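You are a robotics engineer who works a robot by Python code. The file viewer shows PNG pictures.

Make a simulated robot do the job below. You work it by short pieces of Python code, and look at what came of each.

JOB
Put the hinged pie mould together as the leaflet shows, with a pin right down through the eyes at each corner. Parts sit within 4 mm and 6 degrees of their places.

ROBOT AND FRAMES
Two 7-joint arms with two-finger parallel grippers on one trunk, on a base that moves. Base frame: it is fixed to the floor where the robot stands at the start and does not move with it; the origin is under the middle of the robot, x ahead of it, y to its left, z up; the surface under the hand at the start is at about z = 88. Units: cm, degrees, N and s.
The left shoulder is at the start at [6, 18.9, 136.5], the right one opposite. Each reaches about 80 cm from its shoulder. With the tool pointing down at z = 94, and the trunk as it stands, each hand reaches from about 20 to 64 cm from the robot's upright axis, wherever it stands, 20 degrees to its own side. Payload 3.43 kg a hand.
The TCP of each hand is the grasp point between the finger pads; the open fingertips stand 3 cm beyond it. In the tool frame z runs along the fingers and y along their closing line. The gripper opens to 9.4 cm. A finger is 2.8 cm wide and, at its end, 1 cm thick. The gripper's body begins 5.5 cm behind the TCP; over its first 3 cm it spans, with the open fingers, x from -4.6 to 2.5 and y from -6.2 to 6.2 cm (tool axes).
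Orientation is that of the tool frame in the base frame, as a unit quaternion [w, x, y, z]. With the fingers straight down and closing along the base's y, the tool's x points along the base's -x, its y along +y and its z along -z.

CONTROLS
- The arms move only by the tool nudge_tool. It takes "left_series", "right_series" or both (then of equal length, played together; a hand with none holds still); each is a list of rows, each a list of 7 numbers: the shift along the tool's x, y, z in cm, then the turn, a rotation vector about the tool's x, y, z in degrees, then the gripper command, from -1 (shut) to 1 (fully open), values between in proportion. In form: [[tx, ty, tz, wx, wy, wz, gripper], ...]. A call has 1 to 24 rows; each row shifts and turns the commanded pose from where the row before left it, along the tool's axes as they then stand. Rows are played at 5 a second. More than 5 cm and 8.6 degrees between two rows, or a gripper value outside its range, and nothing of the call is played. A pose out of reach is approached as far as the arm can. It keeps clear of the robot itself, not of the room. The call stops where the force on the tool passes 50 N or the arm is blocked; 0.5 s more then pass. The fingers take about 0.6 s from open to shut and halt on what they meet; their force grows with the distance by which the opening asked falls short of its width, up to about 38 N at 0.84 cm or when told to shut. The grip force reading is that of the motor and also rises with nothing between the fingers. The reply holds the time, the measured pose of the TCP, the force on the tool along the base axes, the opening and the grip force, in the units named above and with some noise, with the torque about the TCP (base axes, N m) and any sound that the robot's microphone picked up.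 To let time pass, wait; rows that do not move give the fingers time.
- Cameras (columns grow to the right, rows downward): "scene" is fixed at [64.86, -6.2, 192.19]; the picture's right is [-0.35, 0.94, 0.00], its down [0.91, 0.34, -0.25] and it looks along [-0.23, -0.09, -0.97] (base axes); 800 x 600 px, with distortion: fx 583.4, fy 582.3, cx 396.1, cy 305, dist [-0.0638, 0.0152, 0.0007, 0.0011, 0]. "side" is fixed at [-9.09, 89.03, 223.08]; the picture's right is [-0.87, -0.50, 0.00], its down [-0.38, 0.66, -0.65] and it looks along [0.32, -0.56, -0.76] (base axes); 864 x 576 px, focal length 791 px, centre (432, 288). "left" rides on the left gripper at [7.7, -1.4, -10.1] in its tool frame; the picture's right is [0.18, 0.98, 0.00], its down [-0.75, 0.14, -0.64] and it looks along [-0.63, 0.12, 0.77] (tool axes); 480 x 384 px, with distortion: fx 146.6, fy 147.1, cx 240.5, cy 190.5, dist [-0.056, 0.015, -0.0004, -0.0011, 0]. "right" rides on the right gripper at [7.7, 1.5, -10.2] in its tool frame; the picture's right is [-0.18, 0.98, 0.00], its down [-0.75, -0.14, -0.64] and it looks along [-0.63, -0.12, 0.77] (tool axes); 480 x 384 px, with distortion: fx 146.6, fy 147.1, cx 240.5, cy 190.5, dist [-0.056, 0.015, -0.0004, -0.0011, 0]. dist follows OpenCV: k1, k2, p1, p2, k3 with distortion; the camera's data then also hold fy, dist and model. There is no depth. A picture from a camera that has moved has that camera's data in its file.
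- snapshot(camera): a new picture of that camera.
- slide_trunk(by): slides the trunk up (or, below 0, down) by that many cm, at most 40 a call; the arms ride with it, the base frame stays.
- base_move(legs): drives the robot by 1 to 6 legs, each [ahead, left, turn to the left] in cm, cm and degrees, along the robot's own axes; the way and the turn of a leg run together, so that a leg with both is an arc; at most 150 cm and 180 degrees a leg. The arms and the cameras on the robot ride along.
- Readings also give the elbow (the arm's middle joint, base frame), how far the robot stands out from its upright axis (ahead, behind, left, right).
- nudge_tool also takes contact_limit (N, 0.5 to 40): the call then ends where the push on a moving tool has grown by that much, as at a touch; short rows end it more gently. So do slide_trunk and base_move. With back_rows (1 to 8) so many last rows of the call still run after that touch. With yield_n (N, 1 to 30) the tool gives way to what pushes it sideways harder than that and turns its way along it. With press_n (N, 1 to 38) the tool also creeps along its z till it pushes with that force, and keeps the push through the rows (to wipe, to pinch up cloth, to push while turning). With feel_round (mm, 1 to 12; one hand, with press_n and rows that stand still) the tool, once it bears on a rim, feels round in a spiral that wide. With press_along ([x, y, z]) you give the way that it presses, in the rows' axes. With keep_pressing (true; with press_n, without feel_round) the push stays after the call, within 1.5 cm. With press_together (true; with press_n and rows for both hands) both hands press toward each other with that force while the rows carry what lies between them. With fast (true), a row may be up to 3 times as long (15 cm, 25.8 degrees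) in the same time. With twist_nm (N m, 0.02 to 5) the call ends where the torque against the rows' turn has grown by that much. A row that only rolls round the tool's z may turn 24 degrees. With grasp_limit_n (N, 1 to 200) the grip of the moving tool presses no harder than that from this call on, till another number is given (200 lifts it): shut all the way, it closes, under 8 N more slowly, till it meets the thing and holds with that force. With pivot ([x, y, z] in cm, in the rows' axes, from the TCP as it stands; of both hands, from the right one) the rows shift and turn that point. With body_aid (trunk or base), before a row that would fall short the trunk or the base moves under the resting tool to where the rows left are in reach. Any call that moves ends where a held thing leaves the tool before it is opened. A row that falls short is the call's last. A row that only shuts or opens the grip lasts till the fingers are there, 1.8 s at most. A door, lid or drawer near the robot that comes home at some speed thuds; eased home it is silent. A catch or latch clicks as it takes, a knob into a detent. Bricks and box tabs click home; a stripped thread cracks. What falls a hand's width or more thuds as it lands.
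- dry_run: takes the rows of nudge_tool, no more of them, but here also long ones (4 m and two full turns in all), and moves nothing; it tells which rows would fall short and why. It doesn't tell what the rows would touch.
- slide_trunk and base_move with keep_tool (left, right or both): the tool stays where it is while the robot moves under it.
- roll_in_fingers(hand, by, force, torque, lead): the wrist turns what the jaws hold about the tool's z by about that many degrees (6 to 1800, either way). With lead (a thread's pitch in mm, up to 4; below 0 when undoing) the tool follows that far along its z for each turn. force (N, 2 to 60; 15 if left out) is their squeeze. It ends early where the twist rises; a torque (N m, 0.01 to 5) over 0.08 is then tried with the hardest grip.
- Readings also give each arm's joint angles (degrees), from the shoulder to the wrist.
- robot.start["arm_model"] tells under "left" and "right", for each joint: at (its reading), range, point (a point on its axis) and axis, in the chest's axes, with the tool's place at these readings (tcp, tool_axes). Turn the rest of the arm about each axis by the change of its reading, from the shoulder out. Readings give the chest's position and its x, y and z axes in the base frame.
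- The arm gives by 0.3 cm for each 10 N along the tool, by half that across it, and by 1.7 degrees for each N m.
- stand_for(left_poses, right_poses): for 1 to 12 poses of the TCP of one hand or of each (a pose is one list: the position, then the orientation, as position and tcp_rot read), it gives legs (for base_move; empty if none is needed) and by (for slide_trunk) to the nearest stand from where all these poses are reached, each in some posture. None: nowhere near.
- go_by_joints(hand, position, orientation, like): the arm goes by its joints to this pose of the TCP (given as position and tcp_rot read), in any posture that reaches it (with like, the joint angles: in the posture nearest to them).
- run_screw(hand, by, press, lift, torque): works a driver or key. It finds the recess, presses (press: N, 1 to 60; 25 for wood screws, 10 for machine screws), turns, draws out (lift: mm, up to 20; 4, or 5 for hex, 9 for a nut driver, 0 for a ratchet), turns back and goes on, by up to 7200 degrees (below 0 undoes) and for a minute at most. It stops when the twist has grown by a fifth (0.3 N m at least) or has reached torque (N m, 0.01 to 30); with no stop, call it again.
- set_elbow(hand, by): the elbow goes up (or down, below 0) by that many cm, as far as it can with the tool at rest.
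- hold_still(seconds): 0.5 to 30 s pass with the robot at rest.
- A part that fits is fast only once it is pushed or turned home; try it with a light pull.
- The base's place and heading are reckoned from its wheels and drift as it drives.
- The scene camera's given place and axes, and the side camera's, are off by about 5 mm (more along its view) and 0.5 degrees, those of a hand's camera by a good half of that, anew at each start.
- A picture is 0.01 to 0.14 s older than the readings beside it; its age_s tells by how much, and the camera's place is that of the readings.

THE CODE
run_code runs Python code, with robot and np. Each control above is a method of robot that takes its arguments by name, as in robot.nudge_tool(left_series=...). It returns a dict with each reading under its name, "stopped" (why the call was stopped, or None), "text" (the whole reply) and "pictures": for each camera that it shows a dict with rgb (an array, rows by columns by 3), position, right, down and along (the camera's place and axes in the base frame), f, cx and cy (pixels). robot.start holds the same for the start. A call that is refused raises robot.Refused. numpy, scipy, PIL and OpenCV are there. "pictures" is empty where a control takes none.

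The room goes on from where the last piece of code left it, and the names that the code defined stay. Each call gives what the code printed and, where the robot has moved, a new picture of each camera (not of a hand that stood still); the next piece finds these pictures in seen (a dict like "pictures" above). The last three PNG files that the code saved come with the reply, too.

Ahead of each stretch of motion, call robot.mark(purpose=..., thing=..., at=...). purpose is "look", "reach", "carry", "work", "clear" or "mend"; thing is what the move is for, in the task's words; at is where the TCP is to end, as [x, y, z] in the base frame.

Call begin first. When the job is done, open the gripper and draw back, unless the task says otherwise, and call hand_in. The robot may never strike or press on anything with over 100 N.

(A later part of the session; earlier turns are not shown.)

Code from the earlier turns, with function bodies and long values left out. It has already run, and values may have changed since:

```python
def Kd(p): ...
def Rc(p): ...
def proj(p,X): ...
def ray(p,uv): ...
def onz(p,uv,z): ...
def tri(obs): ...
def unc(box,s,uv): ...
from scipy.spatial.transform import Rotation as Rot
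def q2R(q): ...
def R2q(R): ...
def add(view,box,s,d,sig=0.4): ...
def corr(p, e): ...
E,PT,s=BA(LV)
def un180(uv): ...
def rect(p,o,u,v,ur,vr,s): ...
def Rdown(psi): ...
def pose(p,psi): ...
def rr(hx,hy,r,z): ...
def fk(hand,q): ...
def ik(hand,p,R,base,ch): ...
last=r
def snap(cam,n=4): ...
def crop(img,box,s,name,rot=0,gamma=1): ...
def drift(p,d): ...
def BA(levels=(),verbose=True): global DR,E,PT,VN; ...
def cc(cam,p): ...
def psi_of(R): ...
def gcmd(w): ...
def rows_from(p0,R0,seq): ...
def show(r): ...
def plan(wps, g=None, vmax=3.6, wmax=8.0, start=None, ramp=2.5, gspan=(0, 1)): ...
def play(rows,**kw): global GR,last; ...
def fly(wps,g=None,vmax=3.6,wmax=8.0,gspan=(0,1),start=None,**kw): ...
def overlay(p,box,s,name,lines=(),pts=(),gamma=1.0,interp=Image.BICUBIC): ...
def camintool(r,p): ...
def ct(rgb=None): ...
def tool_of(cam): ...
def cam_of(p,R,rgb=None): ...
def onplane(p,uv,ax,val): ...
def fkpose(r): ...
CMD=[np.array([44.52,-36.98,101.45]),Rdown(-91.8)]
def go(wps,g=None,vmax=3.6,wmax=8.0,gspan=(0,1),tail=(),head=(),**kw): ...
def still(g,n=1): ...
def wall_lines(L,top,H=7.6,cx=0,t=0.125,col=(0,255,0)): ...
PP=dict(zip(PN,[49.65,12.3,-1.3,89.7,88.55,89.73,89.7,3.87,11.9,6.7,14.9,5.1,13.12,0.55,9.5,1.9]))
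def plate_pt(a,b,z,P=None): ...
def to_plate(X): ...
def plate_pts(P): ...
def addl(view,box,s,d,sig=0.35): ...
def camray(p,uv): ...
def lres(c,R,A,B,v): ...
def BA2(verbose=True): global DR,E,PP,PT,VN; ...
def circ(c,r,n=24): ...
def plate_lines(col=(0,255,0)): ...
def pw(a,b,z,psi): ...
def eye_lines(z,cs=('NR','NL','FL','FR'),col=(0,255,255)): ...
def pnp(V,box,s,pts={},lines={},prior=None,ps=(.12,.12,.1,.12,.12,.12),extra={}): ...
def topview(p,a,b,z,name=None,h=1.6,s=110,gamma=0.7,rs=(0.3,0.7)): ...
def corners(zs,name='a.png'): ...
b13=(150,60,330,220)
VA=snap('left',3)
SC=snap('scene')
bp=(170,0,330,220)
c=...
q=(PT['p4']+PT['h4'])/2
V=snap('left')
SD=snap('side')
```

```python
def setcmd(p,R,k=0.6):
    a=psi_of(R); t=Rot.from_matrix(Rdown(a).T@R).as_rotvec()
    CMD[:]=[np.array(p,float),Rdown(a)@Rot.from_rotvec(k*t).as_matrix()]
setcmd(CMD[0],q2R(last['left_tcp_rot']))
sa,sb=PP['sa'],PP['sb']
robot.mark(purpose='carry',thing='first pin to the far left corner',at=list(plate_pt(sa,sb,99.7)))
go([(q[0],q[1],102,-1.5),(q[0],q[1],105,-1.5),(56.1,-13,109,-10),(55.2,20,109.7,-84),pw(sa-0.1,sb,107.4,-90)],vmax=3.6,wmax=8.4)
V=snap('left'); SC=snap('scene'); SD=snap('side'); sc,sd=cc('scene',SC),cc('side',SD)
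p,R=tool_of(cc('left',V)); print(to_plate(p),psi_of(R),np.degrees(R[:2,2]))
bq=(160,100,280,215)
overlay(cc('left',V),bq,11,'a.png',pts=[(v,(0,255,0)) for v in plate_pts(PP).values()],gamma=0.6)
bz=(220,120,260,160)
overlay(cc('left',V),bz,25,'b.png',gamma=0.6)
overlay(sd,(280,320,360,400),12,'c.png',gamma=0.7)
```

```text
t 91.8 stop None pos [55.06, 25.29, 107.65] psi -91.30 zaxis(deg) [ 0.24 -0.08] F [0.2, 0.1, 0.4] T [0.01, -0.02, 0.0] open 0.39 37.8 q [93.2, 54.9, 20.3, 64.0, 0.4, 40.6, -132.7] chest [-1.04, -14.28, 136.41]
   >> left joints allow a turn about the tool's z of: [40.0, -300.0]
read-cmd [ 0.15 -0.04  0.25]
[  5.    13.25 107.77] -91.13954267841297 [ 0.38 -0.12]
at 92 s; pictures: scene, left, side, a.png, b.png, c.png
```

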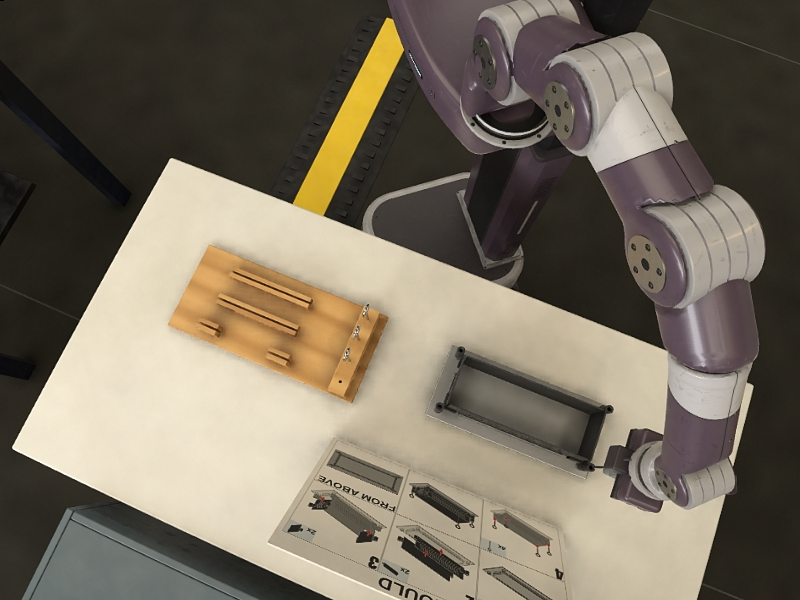

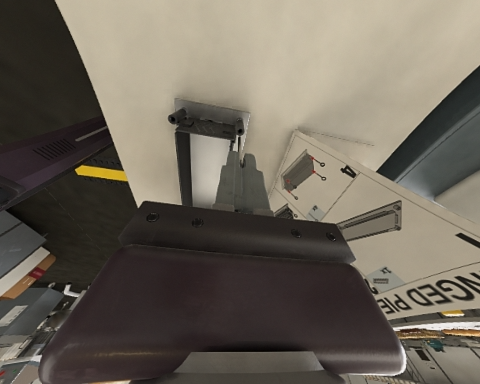

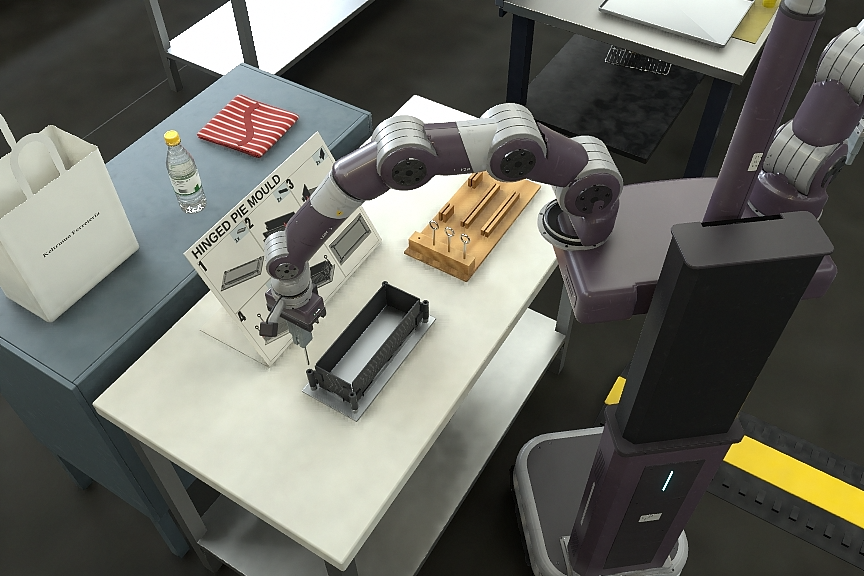

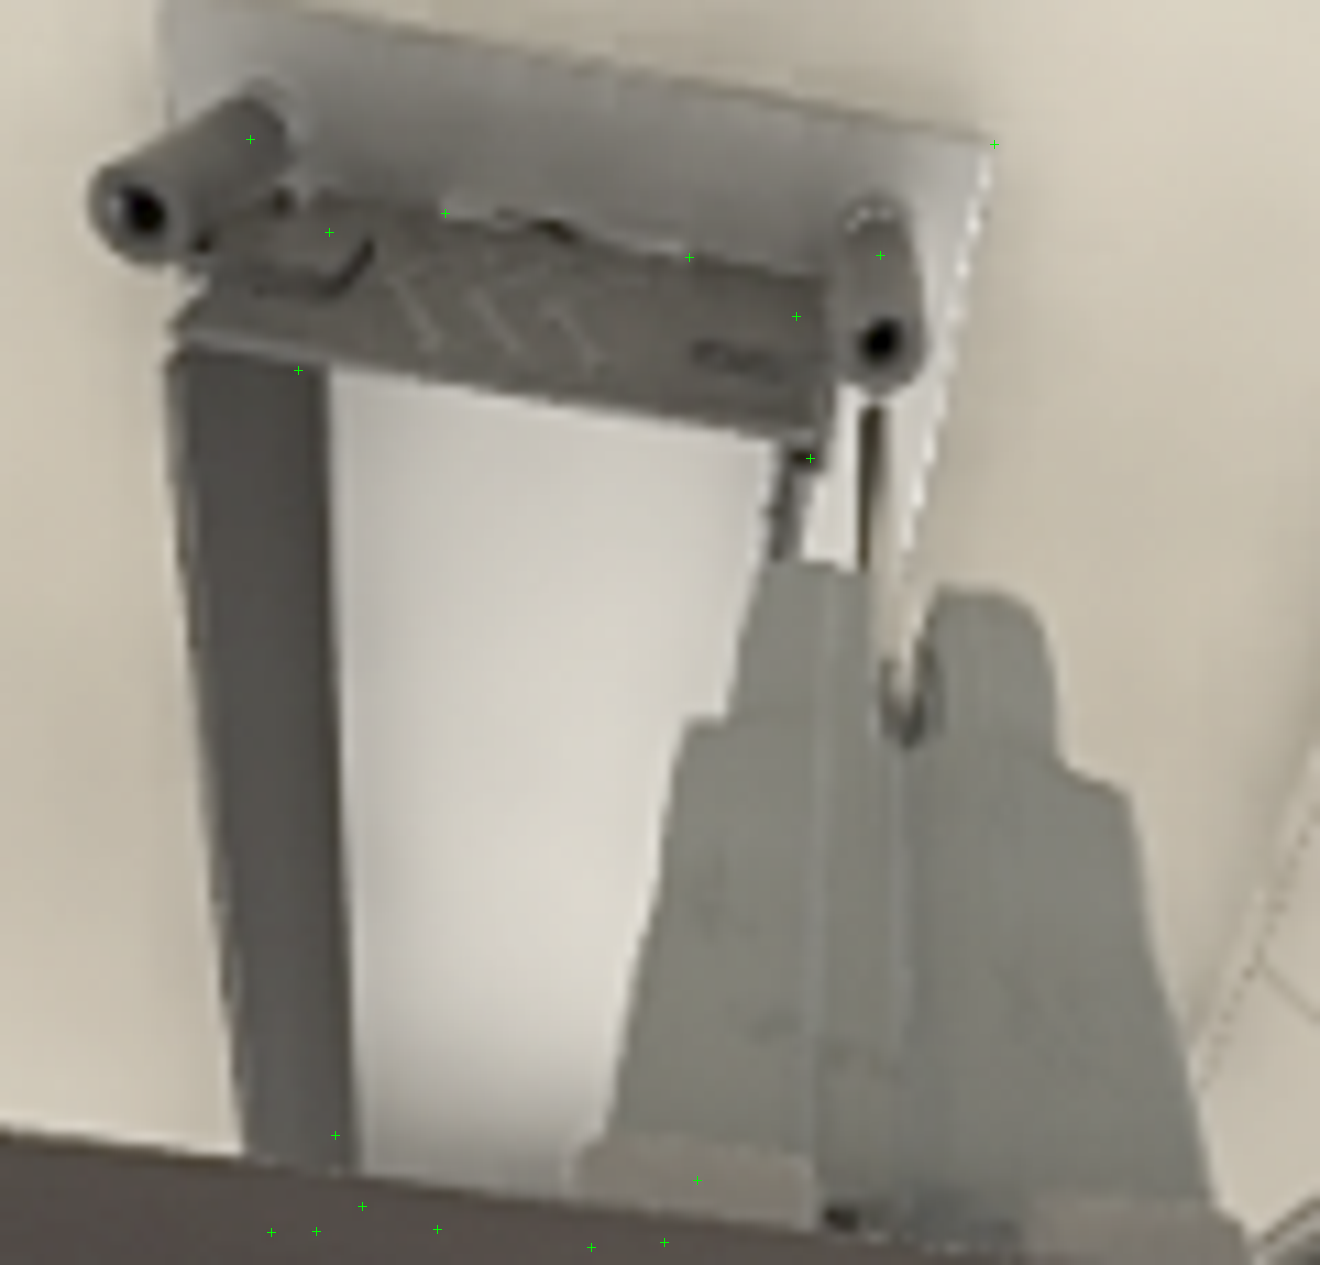

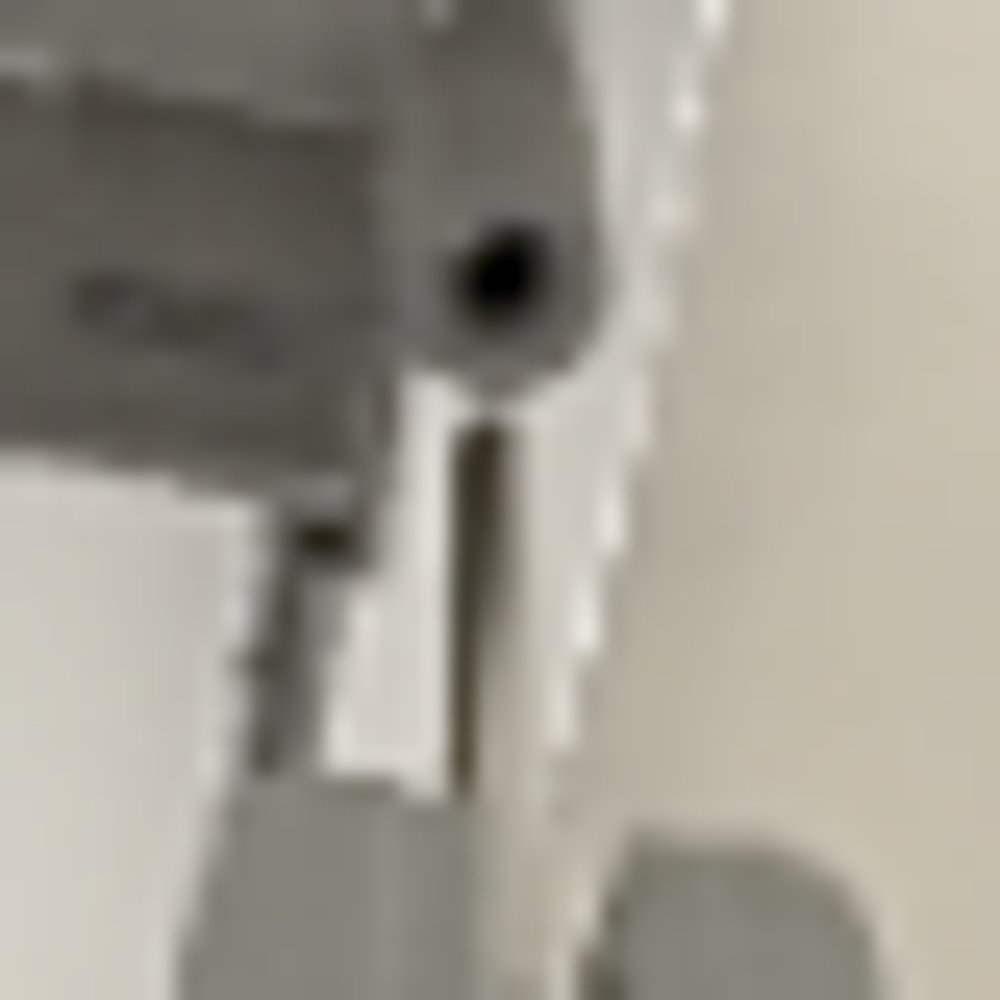

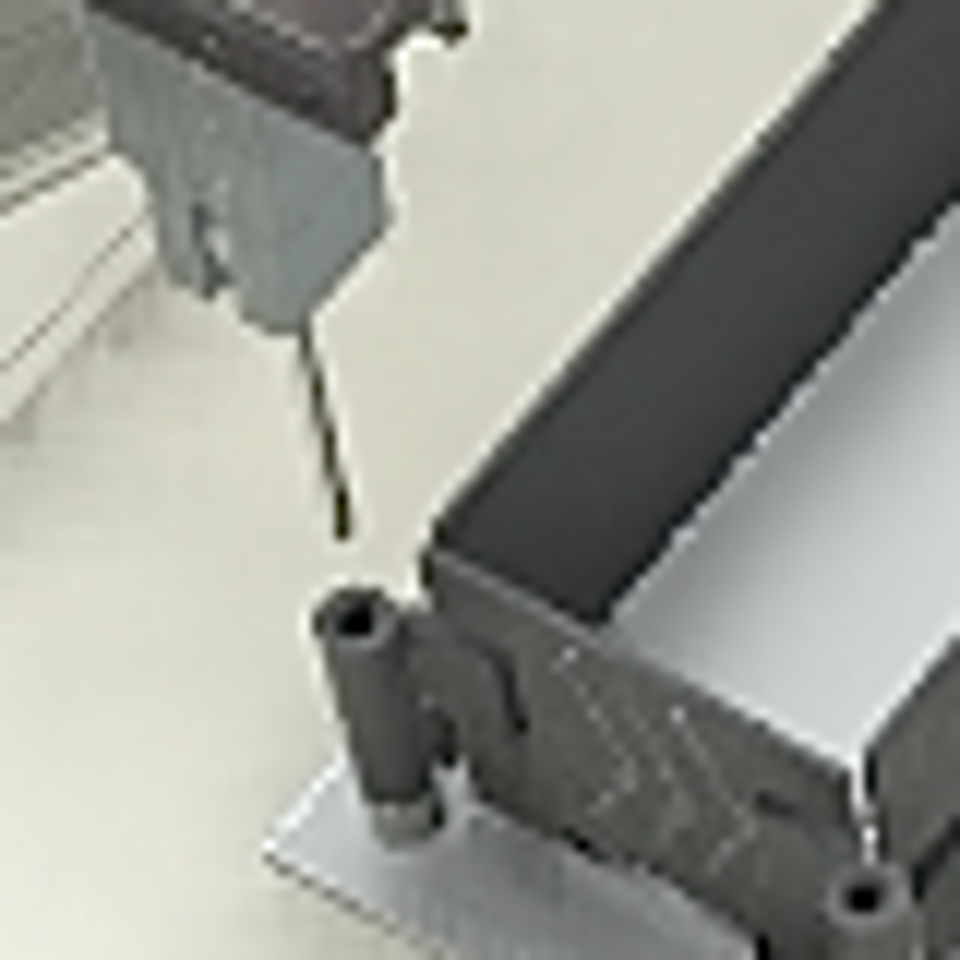

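```python
c=pnp(V,bq,11,dict(cFL=(994,144)),dict(cNL_cFL=[(300,18),(700,91)],rNR_rNL=[(330,420),(358,1100)],cFR_cFL=[(950,350),(912,540)]))
p,R=tool_of(c)
for n,a,b in [('uFL',unc(bz,25,(497,283)),(354,619)),('uNL',unc(bq,11,(141,213)),(864,897)),('tip',unc(bz,25,(487,440)),(344,535))]:
    X,e=tri([(c,a),(sd,unc((280,320),12,b))]); print(n,to_plate(X),e,'in tool',R.T@(X-p)); PT[n]=X
tipT=R.T@(PT['tip']-p)
ax=[([PT['tip'],p+R@[0,0,1.5]],(0,255,0)),([plate_pt(sa,sb,88.4),plate_pt(sa,sb,96)],(255,0,0))]
overlay(sc,(570,445,620,485),24,'a.png',ax,gamma=0.7)
overlay(sd,(290,335,335,395),20,'b.png',ax,gamma=0.7)
```

```text
pnp e [ 0.03 -0.06 -0.    0.02 -0.01  0.06] res px [-0.19  0.38  0.33  0.09 -0.19  0.11 -0.06  0.01]
tool [ 54.92  25.49 107.73] plate [  5.02  13.3  107.73] psi -91.19 rel -90.05 tilt [ 0.4  -0.09]
uFL [ 5.08 13.33 94.42] [array([ 0., -0.]), array([ 0., -0.])] in tool [ 0.05 -0.03 13.32]
uNL [-5.09 13.35 94.39] [array([ 0. , -0.1]), array([ 0., -0.])] in tool [  0.05 -10.2   13.27]
tip [ 5.05 13.17 96.65] [array([ 0. , -0.1]), array([ 0.1, -0.1])] in tool [-0.12 -0.04 11.08]
at 92 s; pictures: a.png, b.png
```

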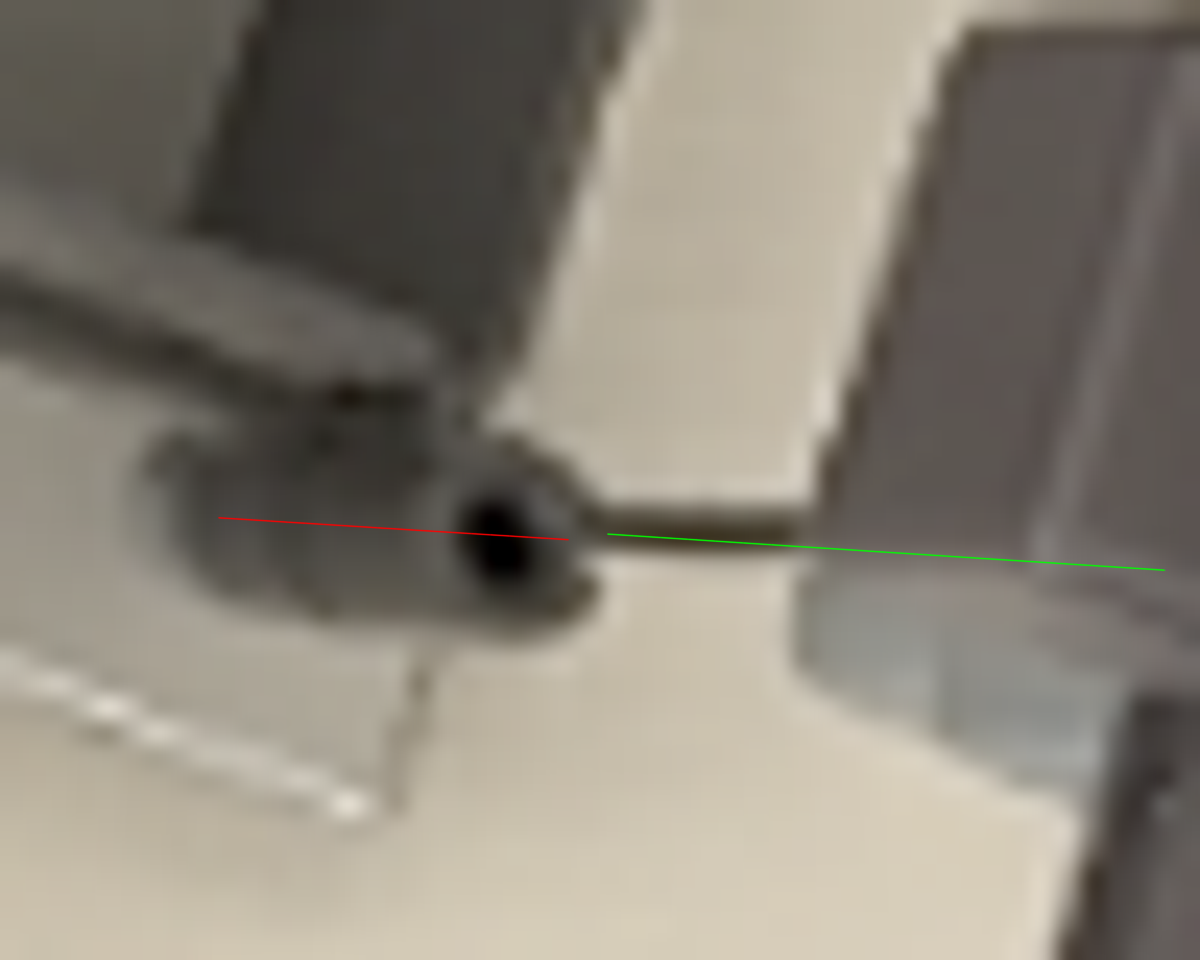

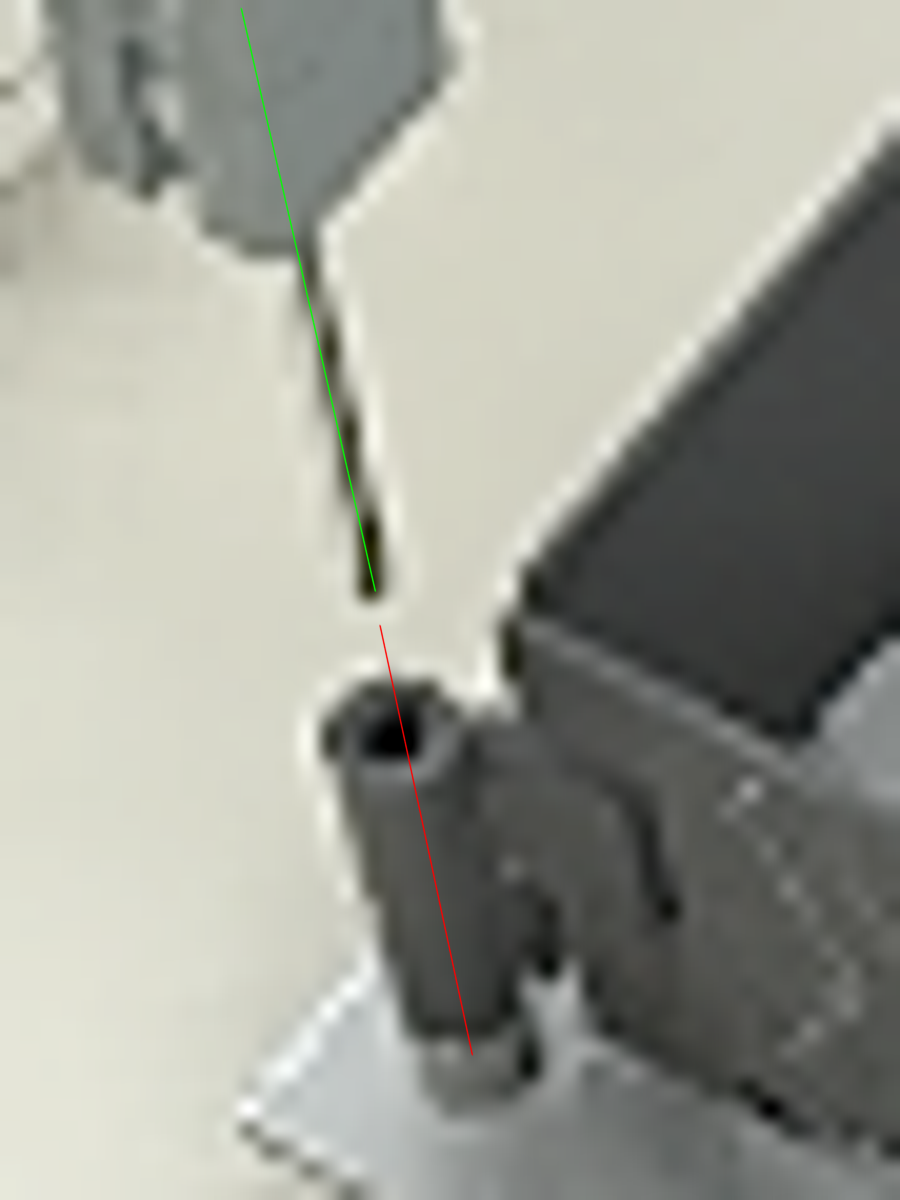

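```python
setcmd(p,R,0.7)
def feed(wps,zs,limit=5):
    # wps: list of (z,a,b) for the TCP; zs: heights of the rows
    global last
    W=np.array(wps)[::-1]; a0=psi_of(CMD[1]); t=Rot.from_matrix(Rdown(a0).T@CMD[1]).as_rotvec()
    seq=[(plate_pt(np.interp(z,W[:,0],W[:,1]),np.interp(z,W[:,0],W[:,2]),z),Rdown(a0)@Rot.from_rotvec(t*max(0,1-(i+1)/2)).as_matrix(),-1) for i,z in enumerate(zs)]
    r=play(rows_from(CMD[0],CMD[1],seq),contact_limit=limit); CMD[:]=[seq[-1][0],seq[-1][1]]
    print('plate pos',to_plate(r['left_position'])); return r
def heights(z0,z1,z2): return list(np.linspace(z0,z1,17)[1:])+list(np.linspace(z1,z2,9)[1:])
feed([(107.73,5.02,13.3),(106.8,5.11,13.35),(103.5,5.12,13.33),(99,5.12,13.3)],heights(107.73,100.2,99.2))
V=snap('left'); SC=snap('scene'); SD=snap('side'); sc,sd=cc('scene',SC),cc('side',SD)
overlay(cc('left',V),(130,80,290,215),8,'a.png',plate_lines(),gamma=0.6)
overlay(sd,(280,330,370,425),11,'c.png',gamma=0.7)
```

```text
t 97.4 stop stopped in row 24 (left hand): the force on the tool changed by as much as was asked; the commanded pose now lies on the row's line, as far along as the tool got pos [55.15, 25.29, 99.44] psi -91.13 zaxis(deg) [-0.32  0.  ] F [-0.6, -0.3, 2.0] T [-0.06, 0.06, -0.03] open 0.39 37.7 q [92.8, 68.6, 19.4, 54.8, -0.4, 37.4, -131.7] chest [-1.09, -14.32, 136.41]
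   >> left joints allow a turn about the tool's z of: [40.0, -300.0]
   >> stopped in row 24 (left hand): the force on the tool changed by as much as was asked; the commanded pose now lies on the row's line, as far along as the tool got
plate pos [ 5.25 13.11 99.44]
at 97 s; pictures: scene, left, side, a.png, c.png
```

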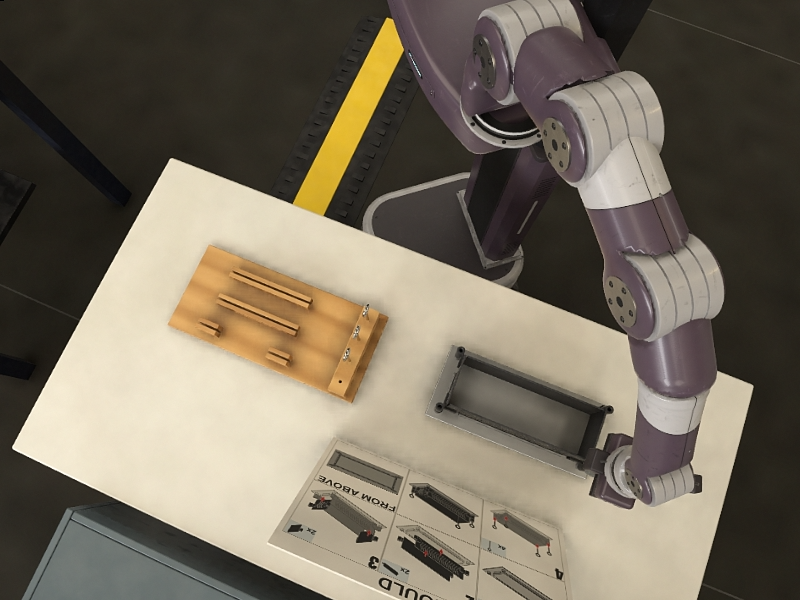

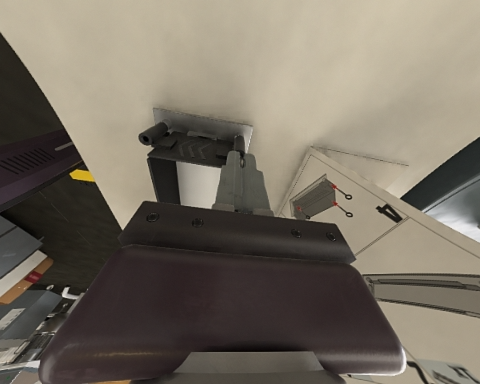

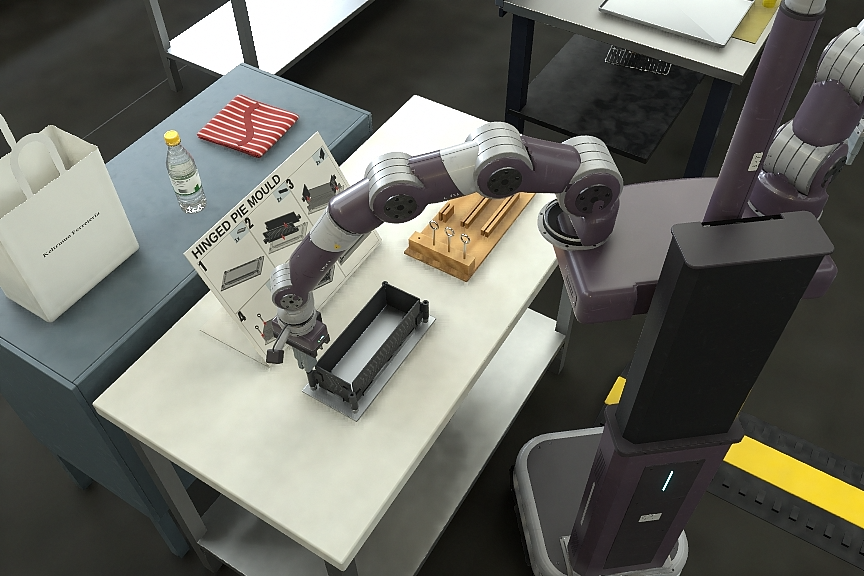

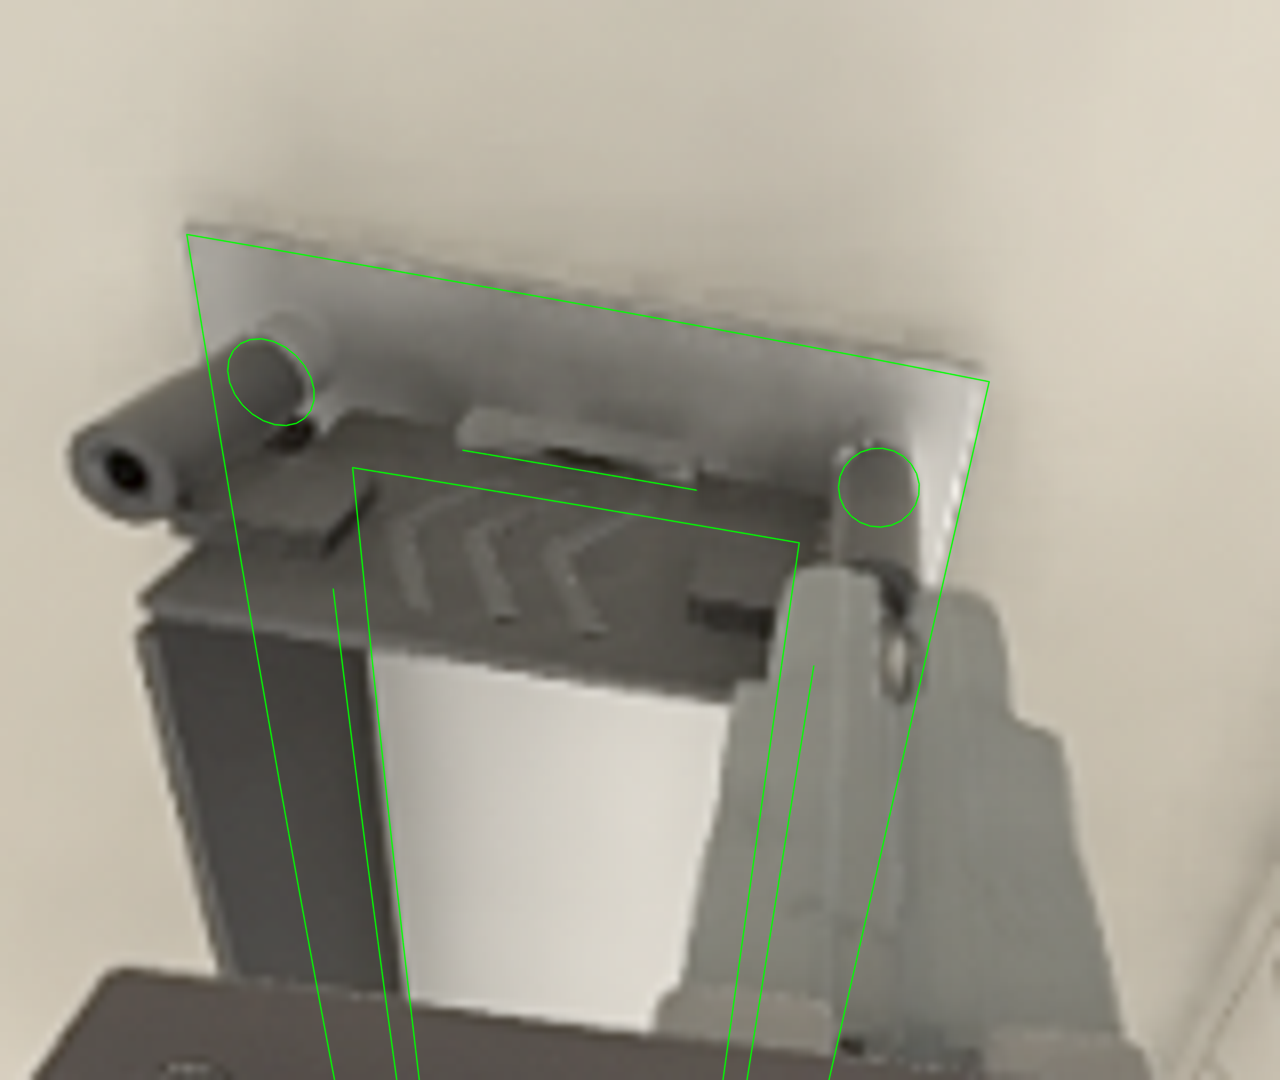

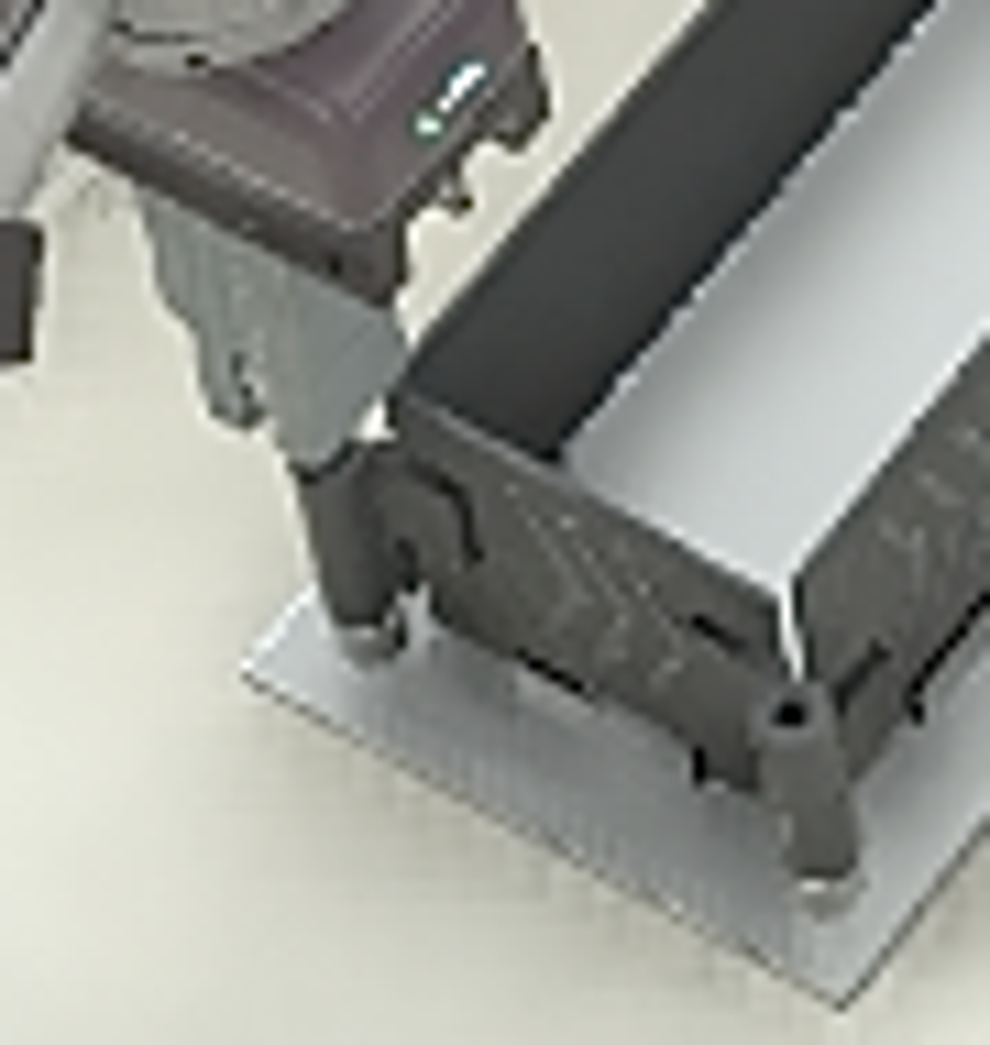

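```python
def release_and_next(a,b,psi,name,key,nextname):
    robot.mark(purpose='clear',thing=name,at=list(plate_pt(a,b,104)))
    setcmd(plate_pt(a,b,99.45),q2R(last['left_tcp_rot']),0.5)
    go([pw(a,b,104,psi)],g=gcmd(2.4),vmax=2.5,gspan=(-1,0),head=[[0,0,0,0,0,0,gcmd(1.2)],[0,0,0,0,0,0,gcmd(2.2)]])
    q=PT[key]
    robot.mark(purpose='reach',thing=nextname,at=[q[0],q[1],99.65])
    s=CMD[0]; m=lambda t,z,ps:(s[0]+(q[0]-s[0])*t,s[1]+(q[1]-s[1])*t,z,ps)
    go([m(0.15,105.3,psi*0.87),m(0.85,105.3,psi*0.08-1.6),(q[0],q[1]+0.1,103.5,-1.6)],vmax=4.2,wmax=8.4)
release_and_next(5.15,13.22,-90,'first pin','p3','second pin')
V=snap('left'); SC=snap('scene'); SD=snap('side'); sc,sd=cc('scene',SC),cc('side',SD)
corners((94.42,94.42))
overlay(cc('left',V),bp,6,'b.png',pts=[(v,(0,255,0)) for k,v in PT.items() if k[0] in 'kbph'],gamma=0.8)
overlay(sd,(280,330,370,425),11,'c.png',pts=[(plate_pt(sa,sb,98.0),(255,0,0))],gamma=0.7)
```

```text
t 99.5 stop None pos [55.27, 25.39, 104.11] psi -91.30 zaxis(deg) [0.   0.16] F [0.8, -0.3, 0.0] T [-0.03, 0.05, 0.0] open 2.46 0.0 q [92.8, 60.7, 20.1, 59.9, -0.2, 39.1, -131.9] chest [-1.06, -14.3, 136.41]
   >> left joints allow a turn about the tool's z of: [40.0, -300.0]
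read-cmd [ 0.22 -0.01  0.11]
t 103.3 stop None pos [52.43, -18.45, 103.41] psi -1.60 zaxis(deg) [0.12 0.46] F [0.1, 0.5, -0.2] T [0.0, -0.02, 0.02] open 2.46 0.0 q [34.4, 38.9, 38.1, 88.0, -1.3, 14.9, 17.1] chest [-0.85, -14.35, 136.56]
   >> left joints allow a turn about the tool's z of: [180.0, -150.0]
read-cmd [ 0.17 -0.3  -0.09]
at 103 s; pictures: scene, left, side, a.png, b.png, c.png
```

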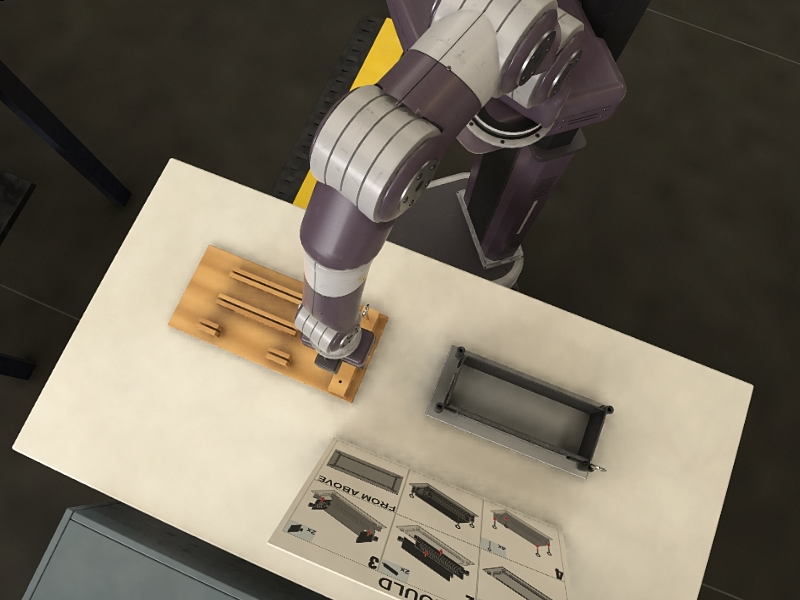

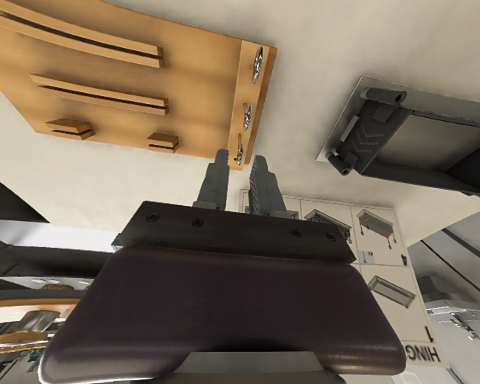

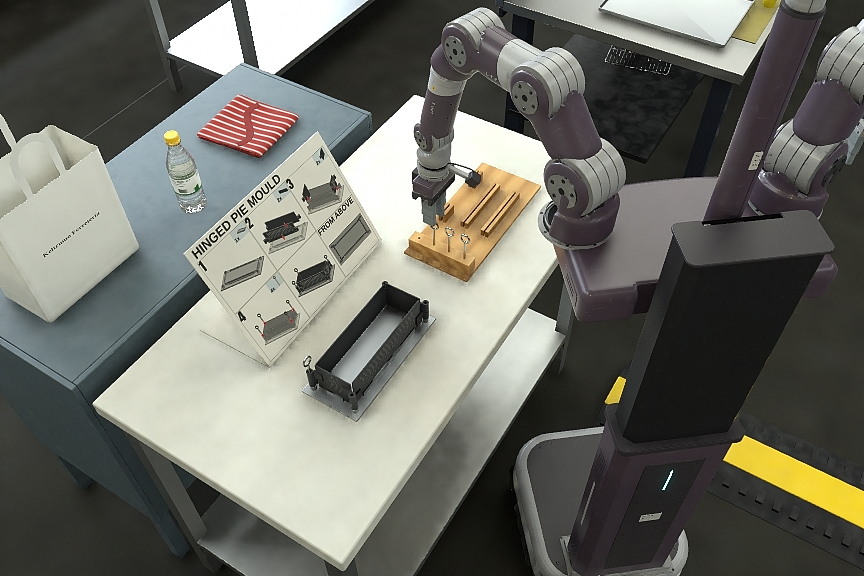

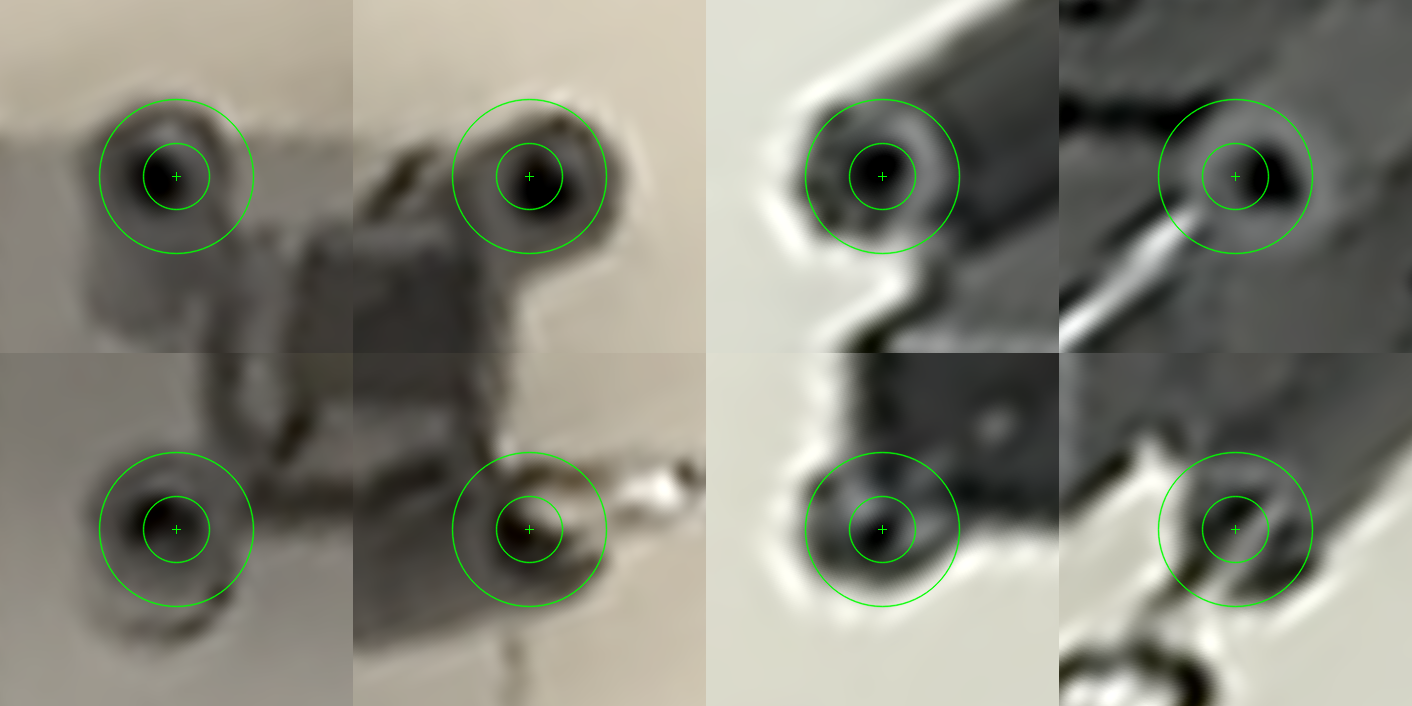

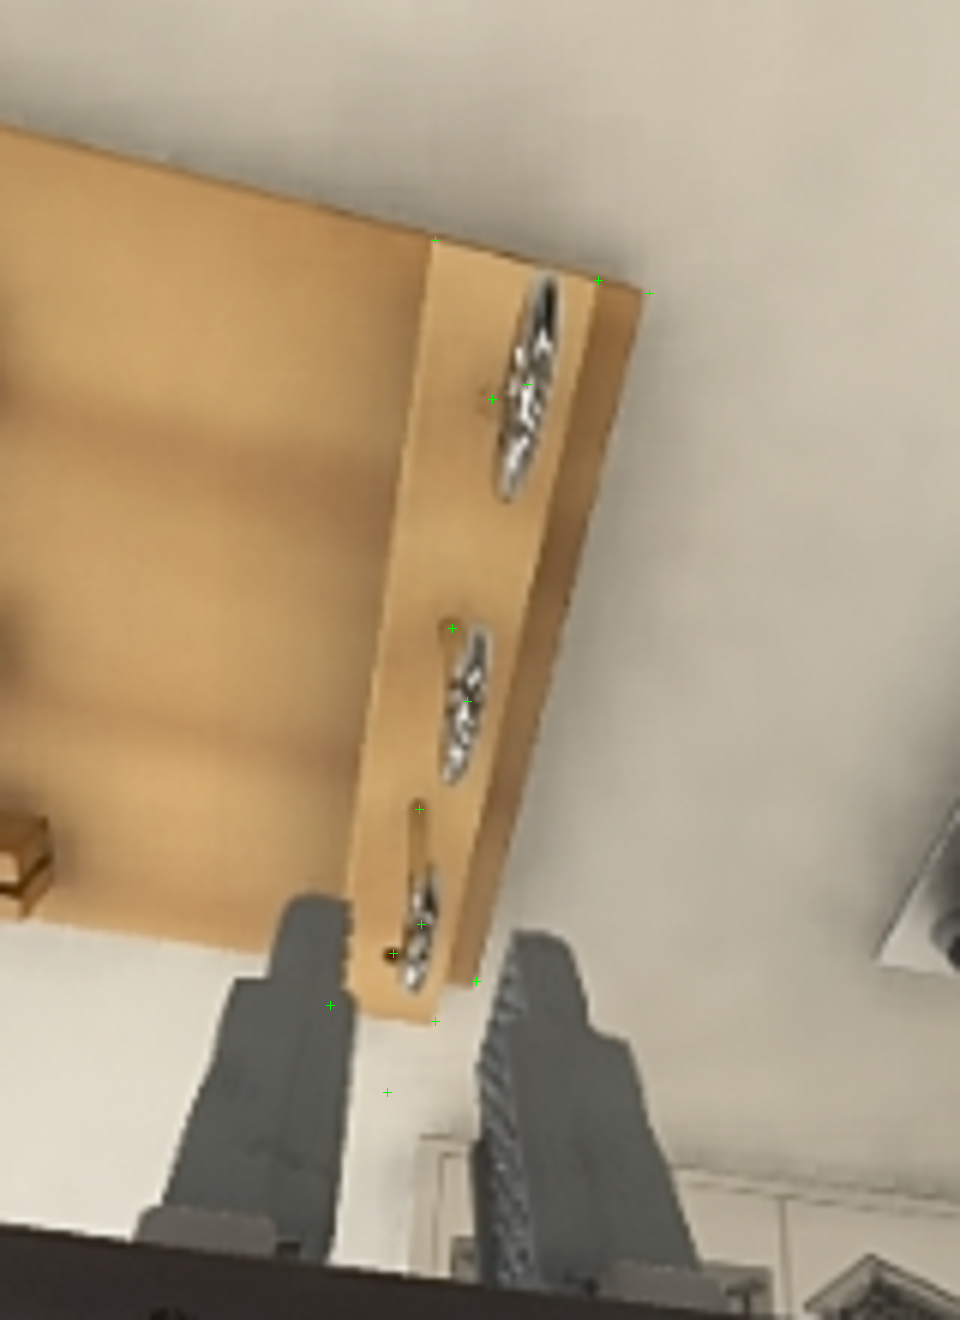

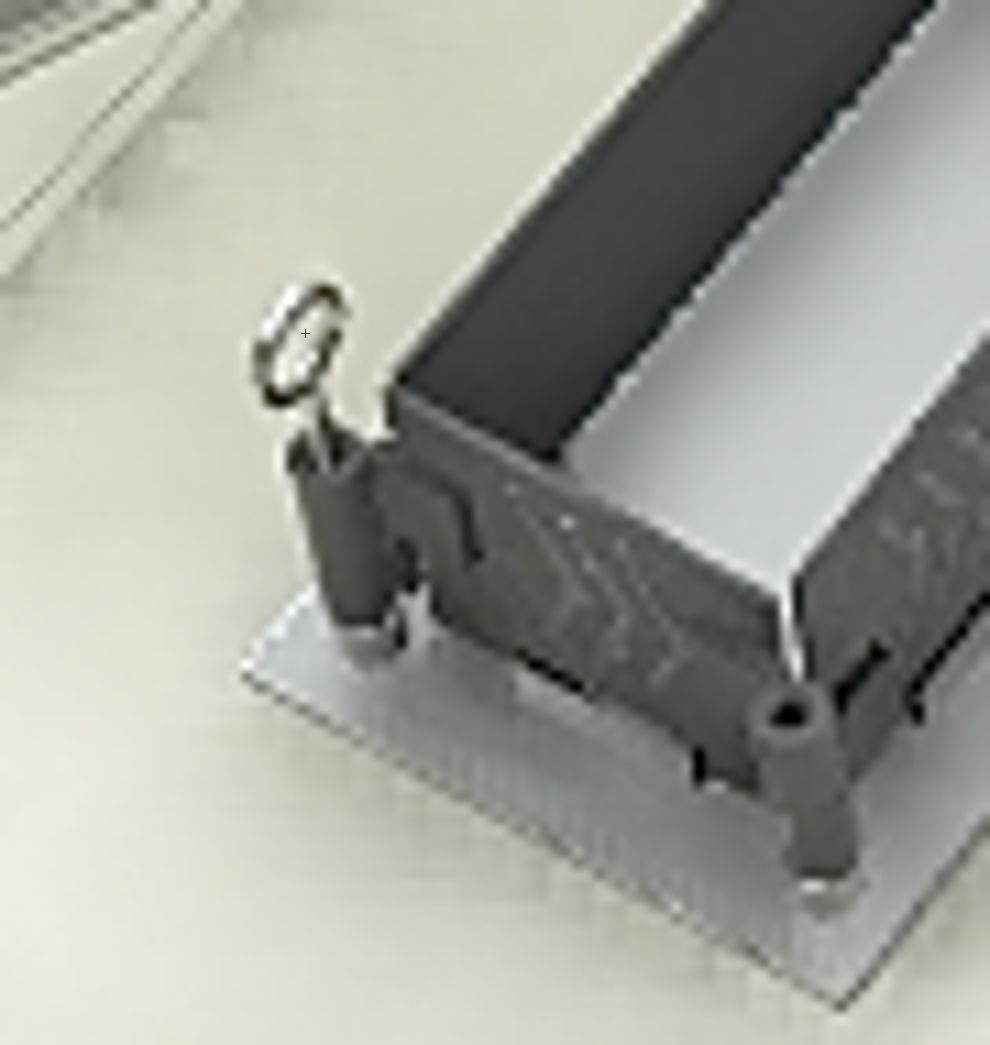

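```python
c=pnp(V,bp,6,dict(bNR=(434,239),bNL=(597,283),kNL=(647,292),h2=(452,630),h3=(418,808),h4=(392,955),bFL=(435,1024),kFL=(476,986),p3=(421,928),p2=(467,704),p1=(528,390)))
setcmd(*tool_of(c),0.7)
q=(PT['p3']+PT['h3'])/2
go([(q[0],q[1],99.65,-1.6)],g=gcmd(2.0),vmax=1.8,tail=still(-1))
assert last['left_grip_force']>25 and 0.25<last['left_opening']<0.6 and np.abs(last['left_ft_force']).max()<6
robot.mark(purpose='carry',thing='second pin to the near left corner',at=list(plate_pt(-sa,sb,99.5)))
go([(q[0],q[1],102,-1.6),(q[0],q[1],105,-1.6),(51.8,-13,109,-10),(45.4,20,109.7,-84),pw(-sa-0.1,sb+0.1,106.9,-90)],vmax=3.6,wmax=8.4)
V=snap('left'); SC=snap('scene'); SD=snap('side'); sc,sd=cc('scene',SC),cc('side',SD)
p,R=tool_of(cc('left',V)); print(to_plate(p),psi_of(R),np.degrees(R[:2,2]))
bq=(205,95,335,215)
overlay(cc('left',V),bq,10,'a.png',pts=[(v,(0,255,0)) for v in plate_pts(PP).values()],gamma=0.6)
overlay(cc('left',V),bz,25,'b.png',gamma=0.6)
overlay(sd,(320,345,400,425),12,'c.png',gamma=0.7)
```

```text
pnp e [-0.01 -0.08  0.03 -0.03  0.02  0.05] res px [ 0.06  0.37  0.09 -0.2   0.26  0.36 -0.09  0.01  0.17  0.45  0.05  0.07 -0.11 -0.21 -0.07 -0.49  0.   -0.05 -0.07  0.08 -0.19 -0.48]
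tool [ 52.36 -18.33 103.35] plate [  3.33 -30.56 103.35] psi -1.65 rel -0.51 tilt [0.13 0.41]
t 105.0 stop None pos [52.25, -18.27, 99.73] psi -1.60 zaxis(deg) [-0.11  0.  ] F [-0.2, -1.2, 0.7] T [-0.04, 0.0, 0.01] open 0.38 37.5 q [34.7, 44.9, 39.1, 84.2, 0.3, 11.7, 15.3] chest [-0.86, -14.38, 136.56]
   >> left joints allow a turn about the tool's z of: [180.0, -150.0]
read-cmd [-0.04 -0.01  0.08]
t 109.6 stop None pos [44.67, 25.94, 106.62] psi -91.13 zaxis(deg) [-0.   -0.32] F [-1.2, 0.2, -0.3] T [0.03, -0.01, -0.01] open 0.38 37.7 q [102.8, 43.1, 30.4, 78.2, 0.5, 28.5, -142.4] chest [-1.0, -14.24, 136.64]
   >> left joints allow a turn about the tool's z of: [30.0, -310.0]
read-cmd [-0.01  0.31 -0.28]
[ -5.38  13.47 106.7 ] -91.11132446368921 [ 0.01 -0.27]
at 110 s; pictures: scene, left, side, a.png, b.png, c.png
```

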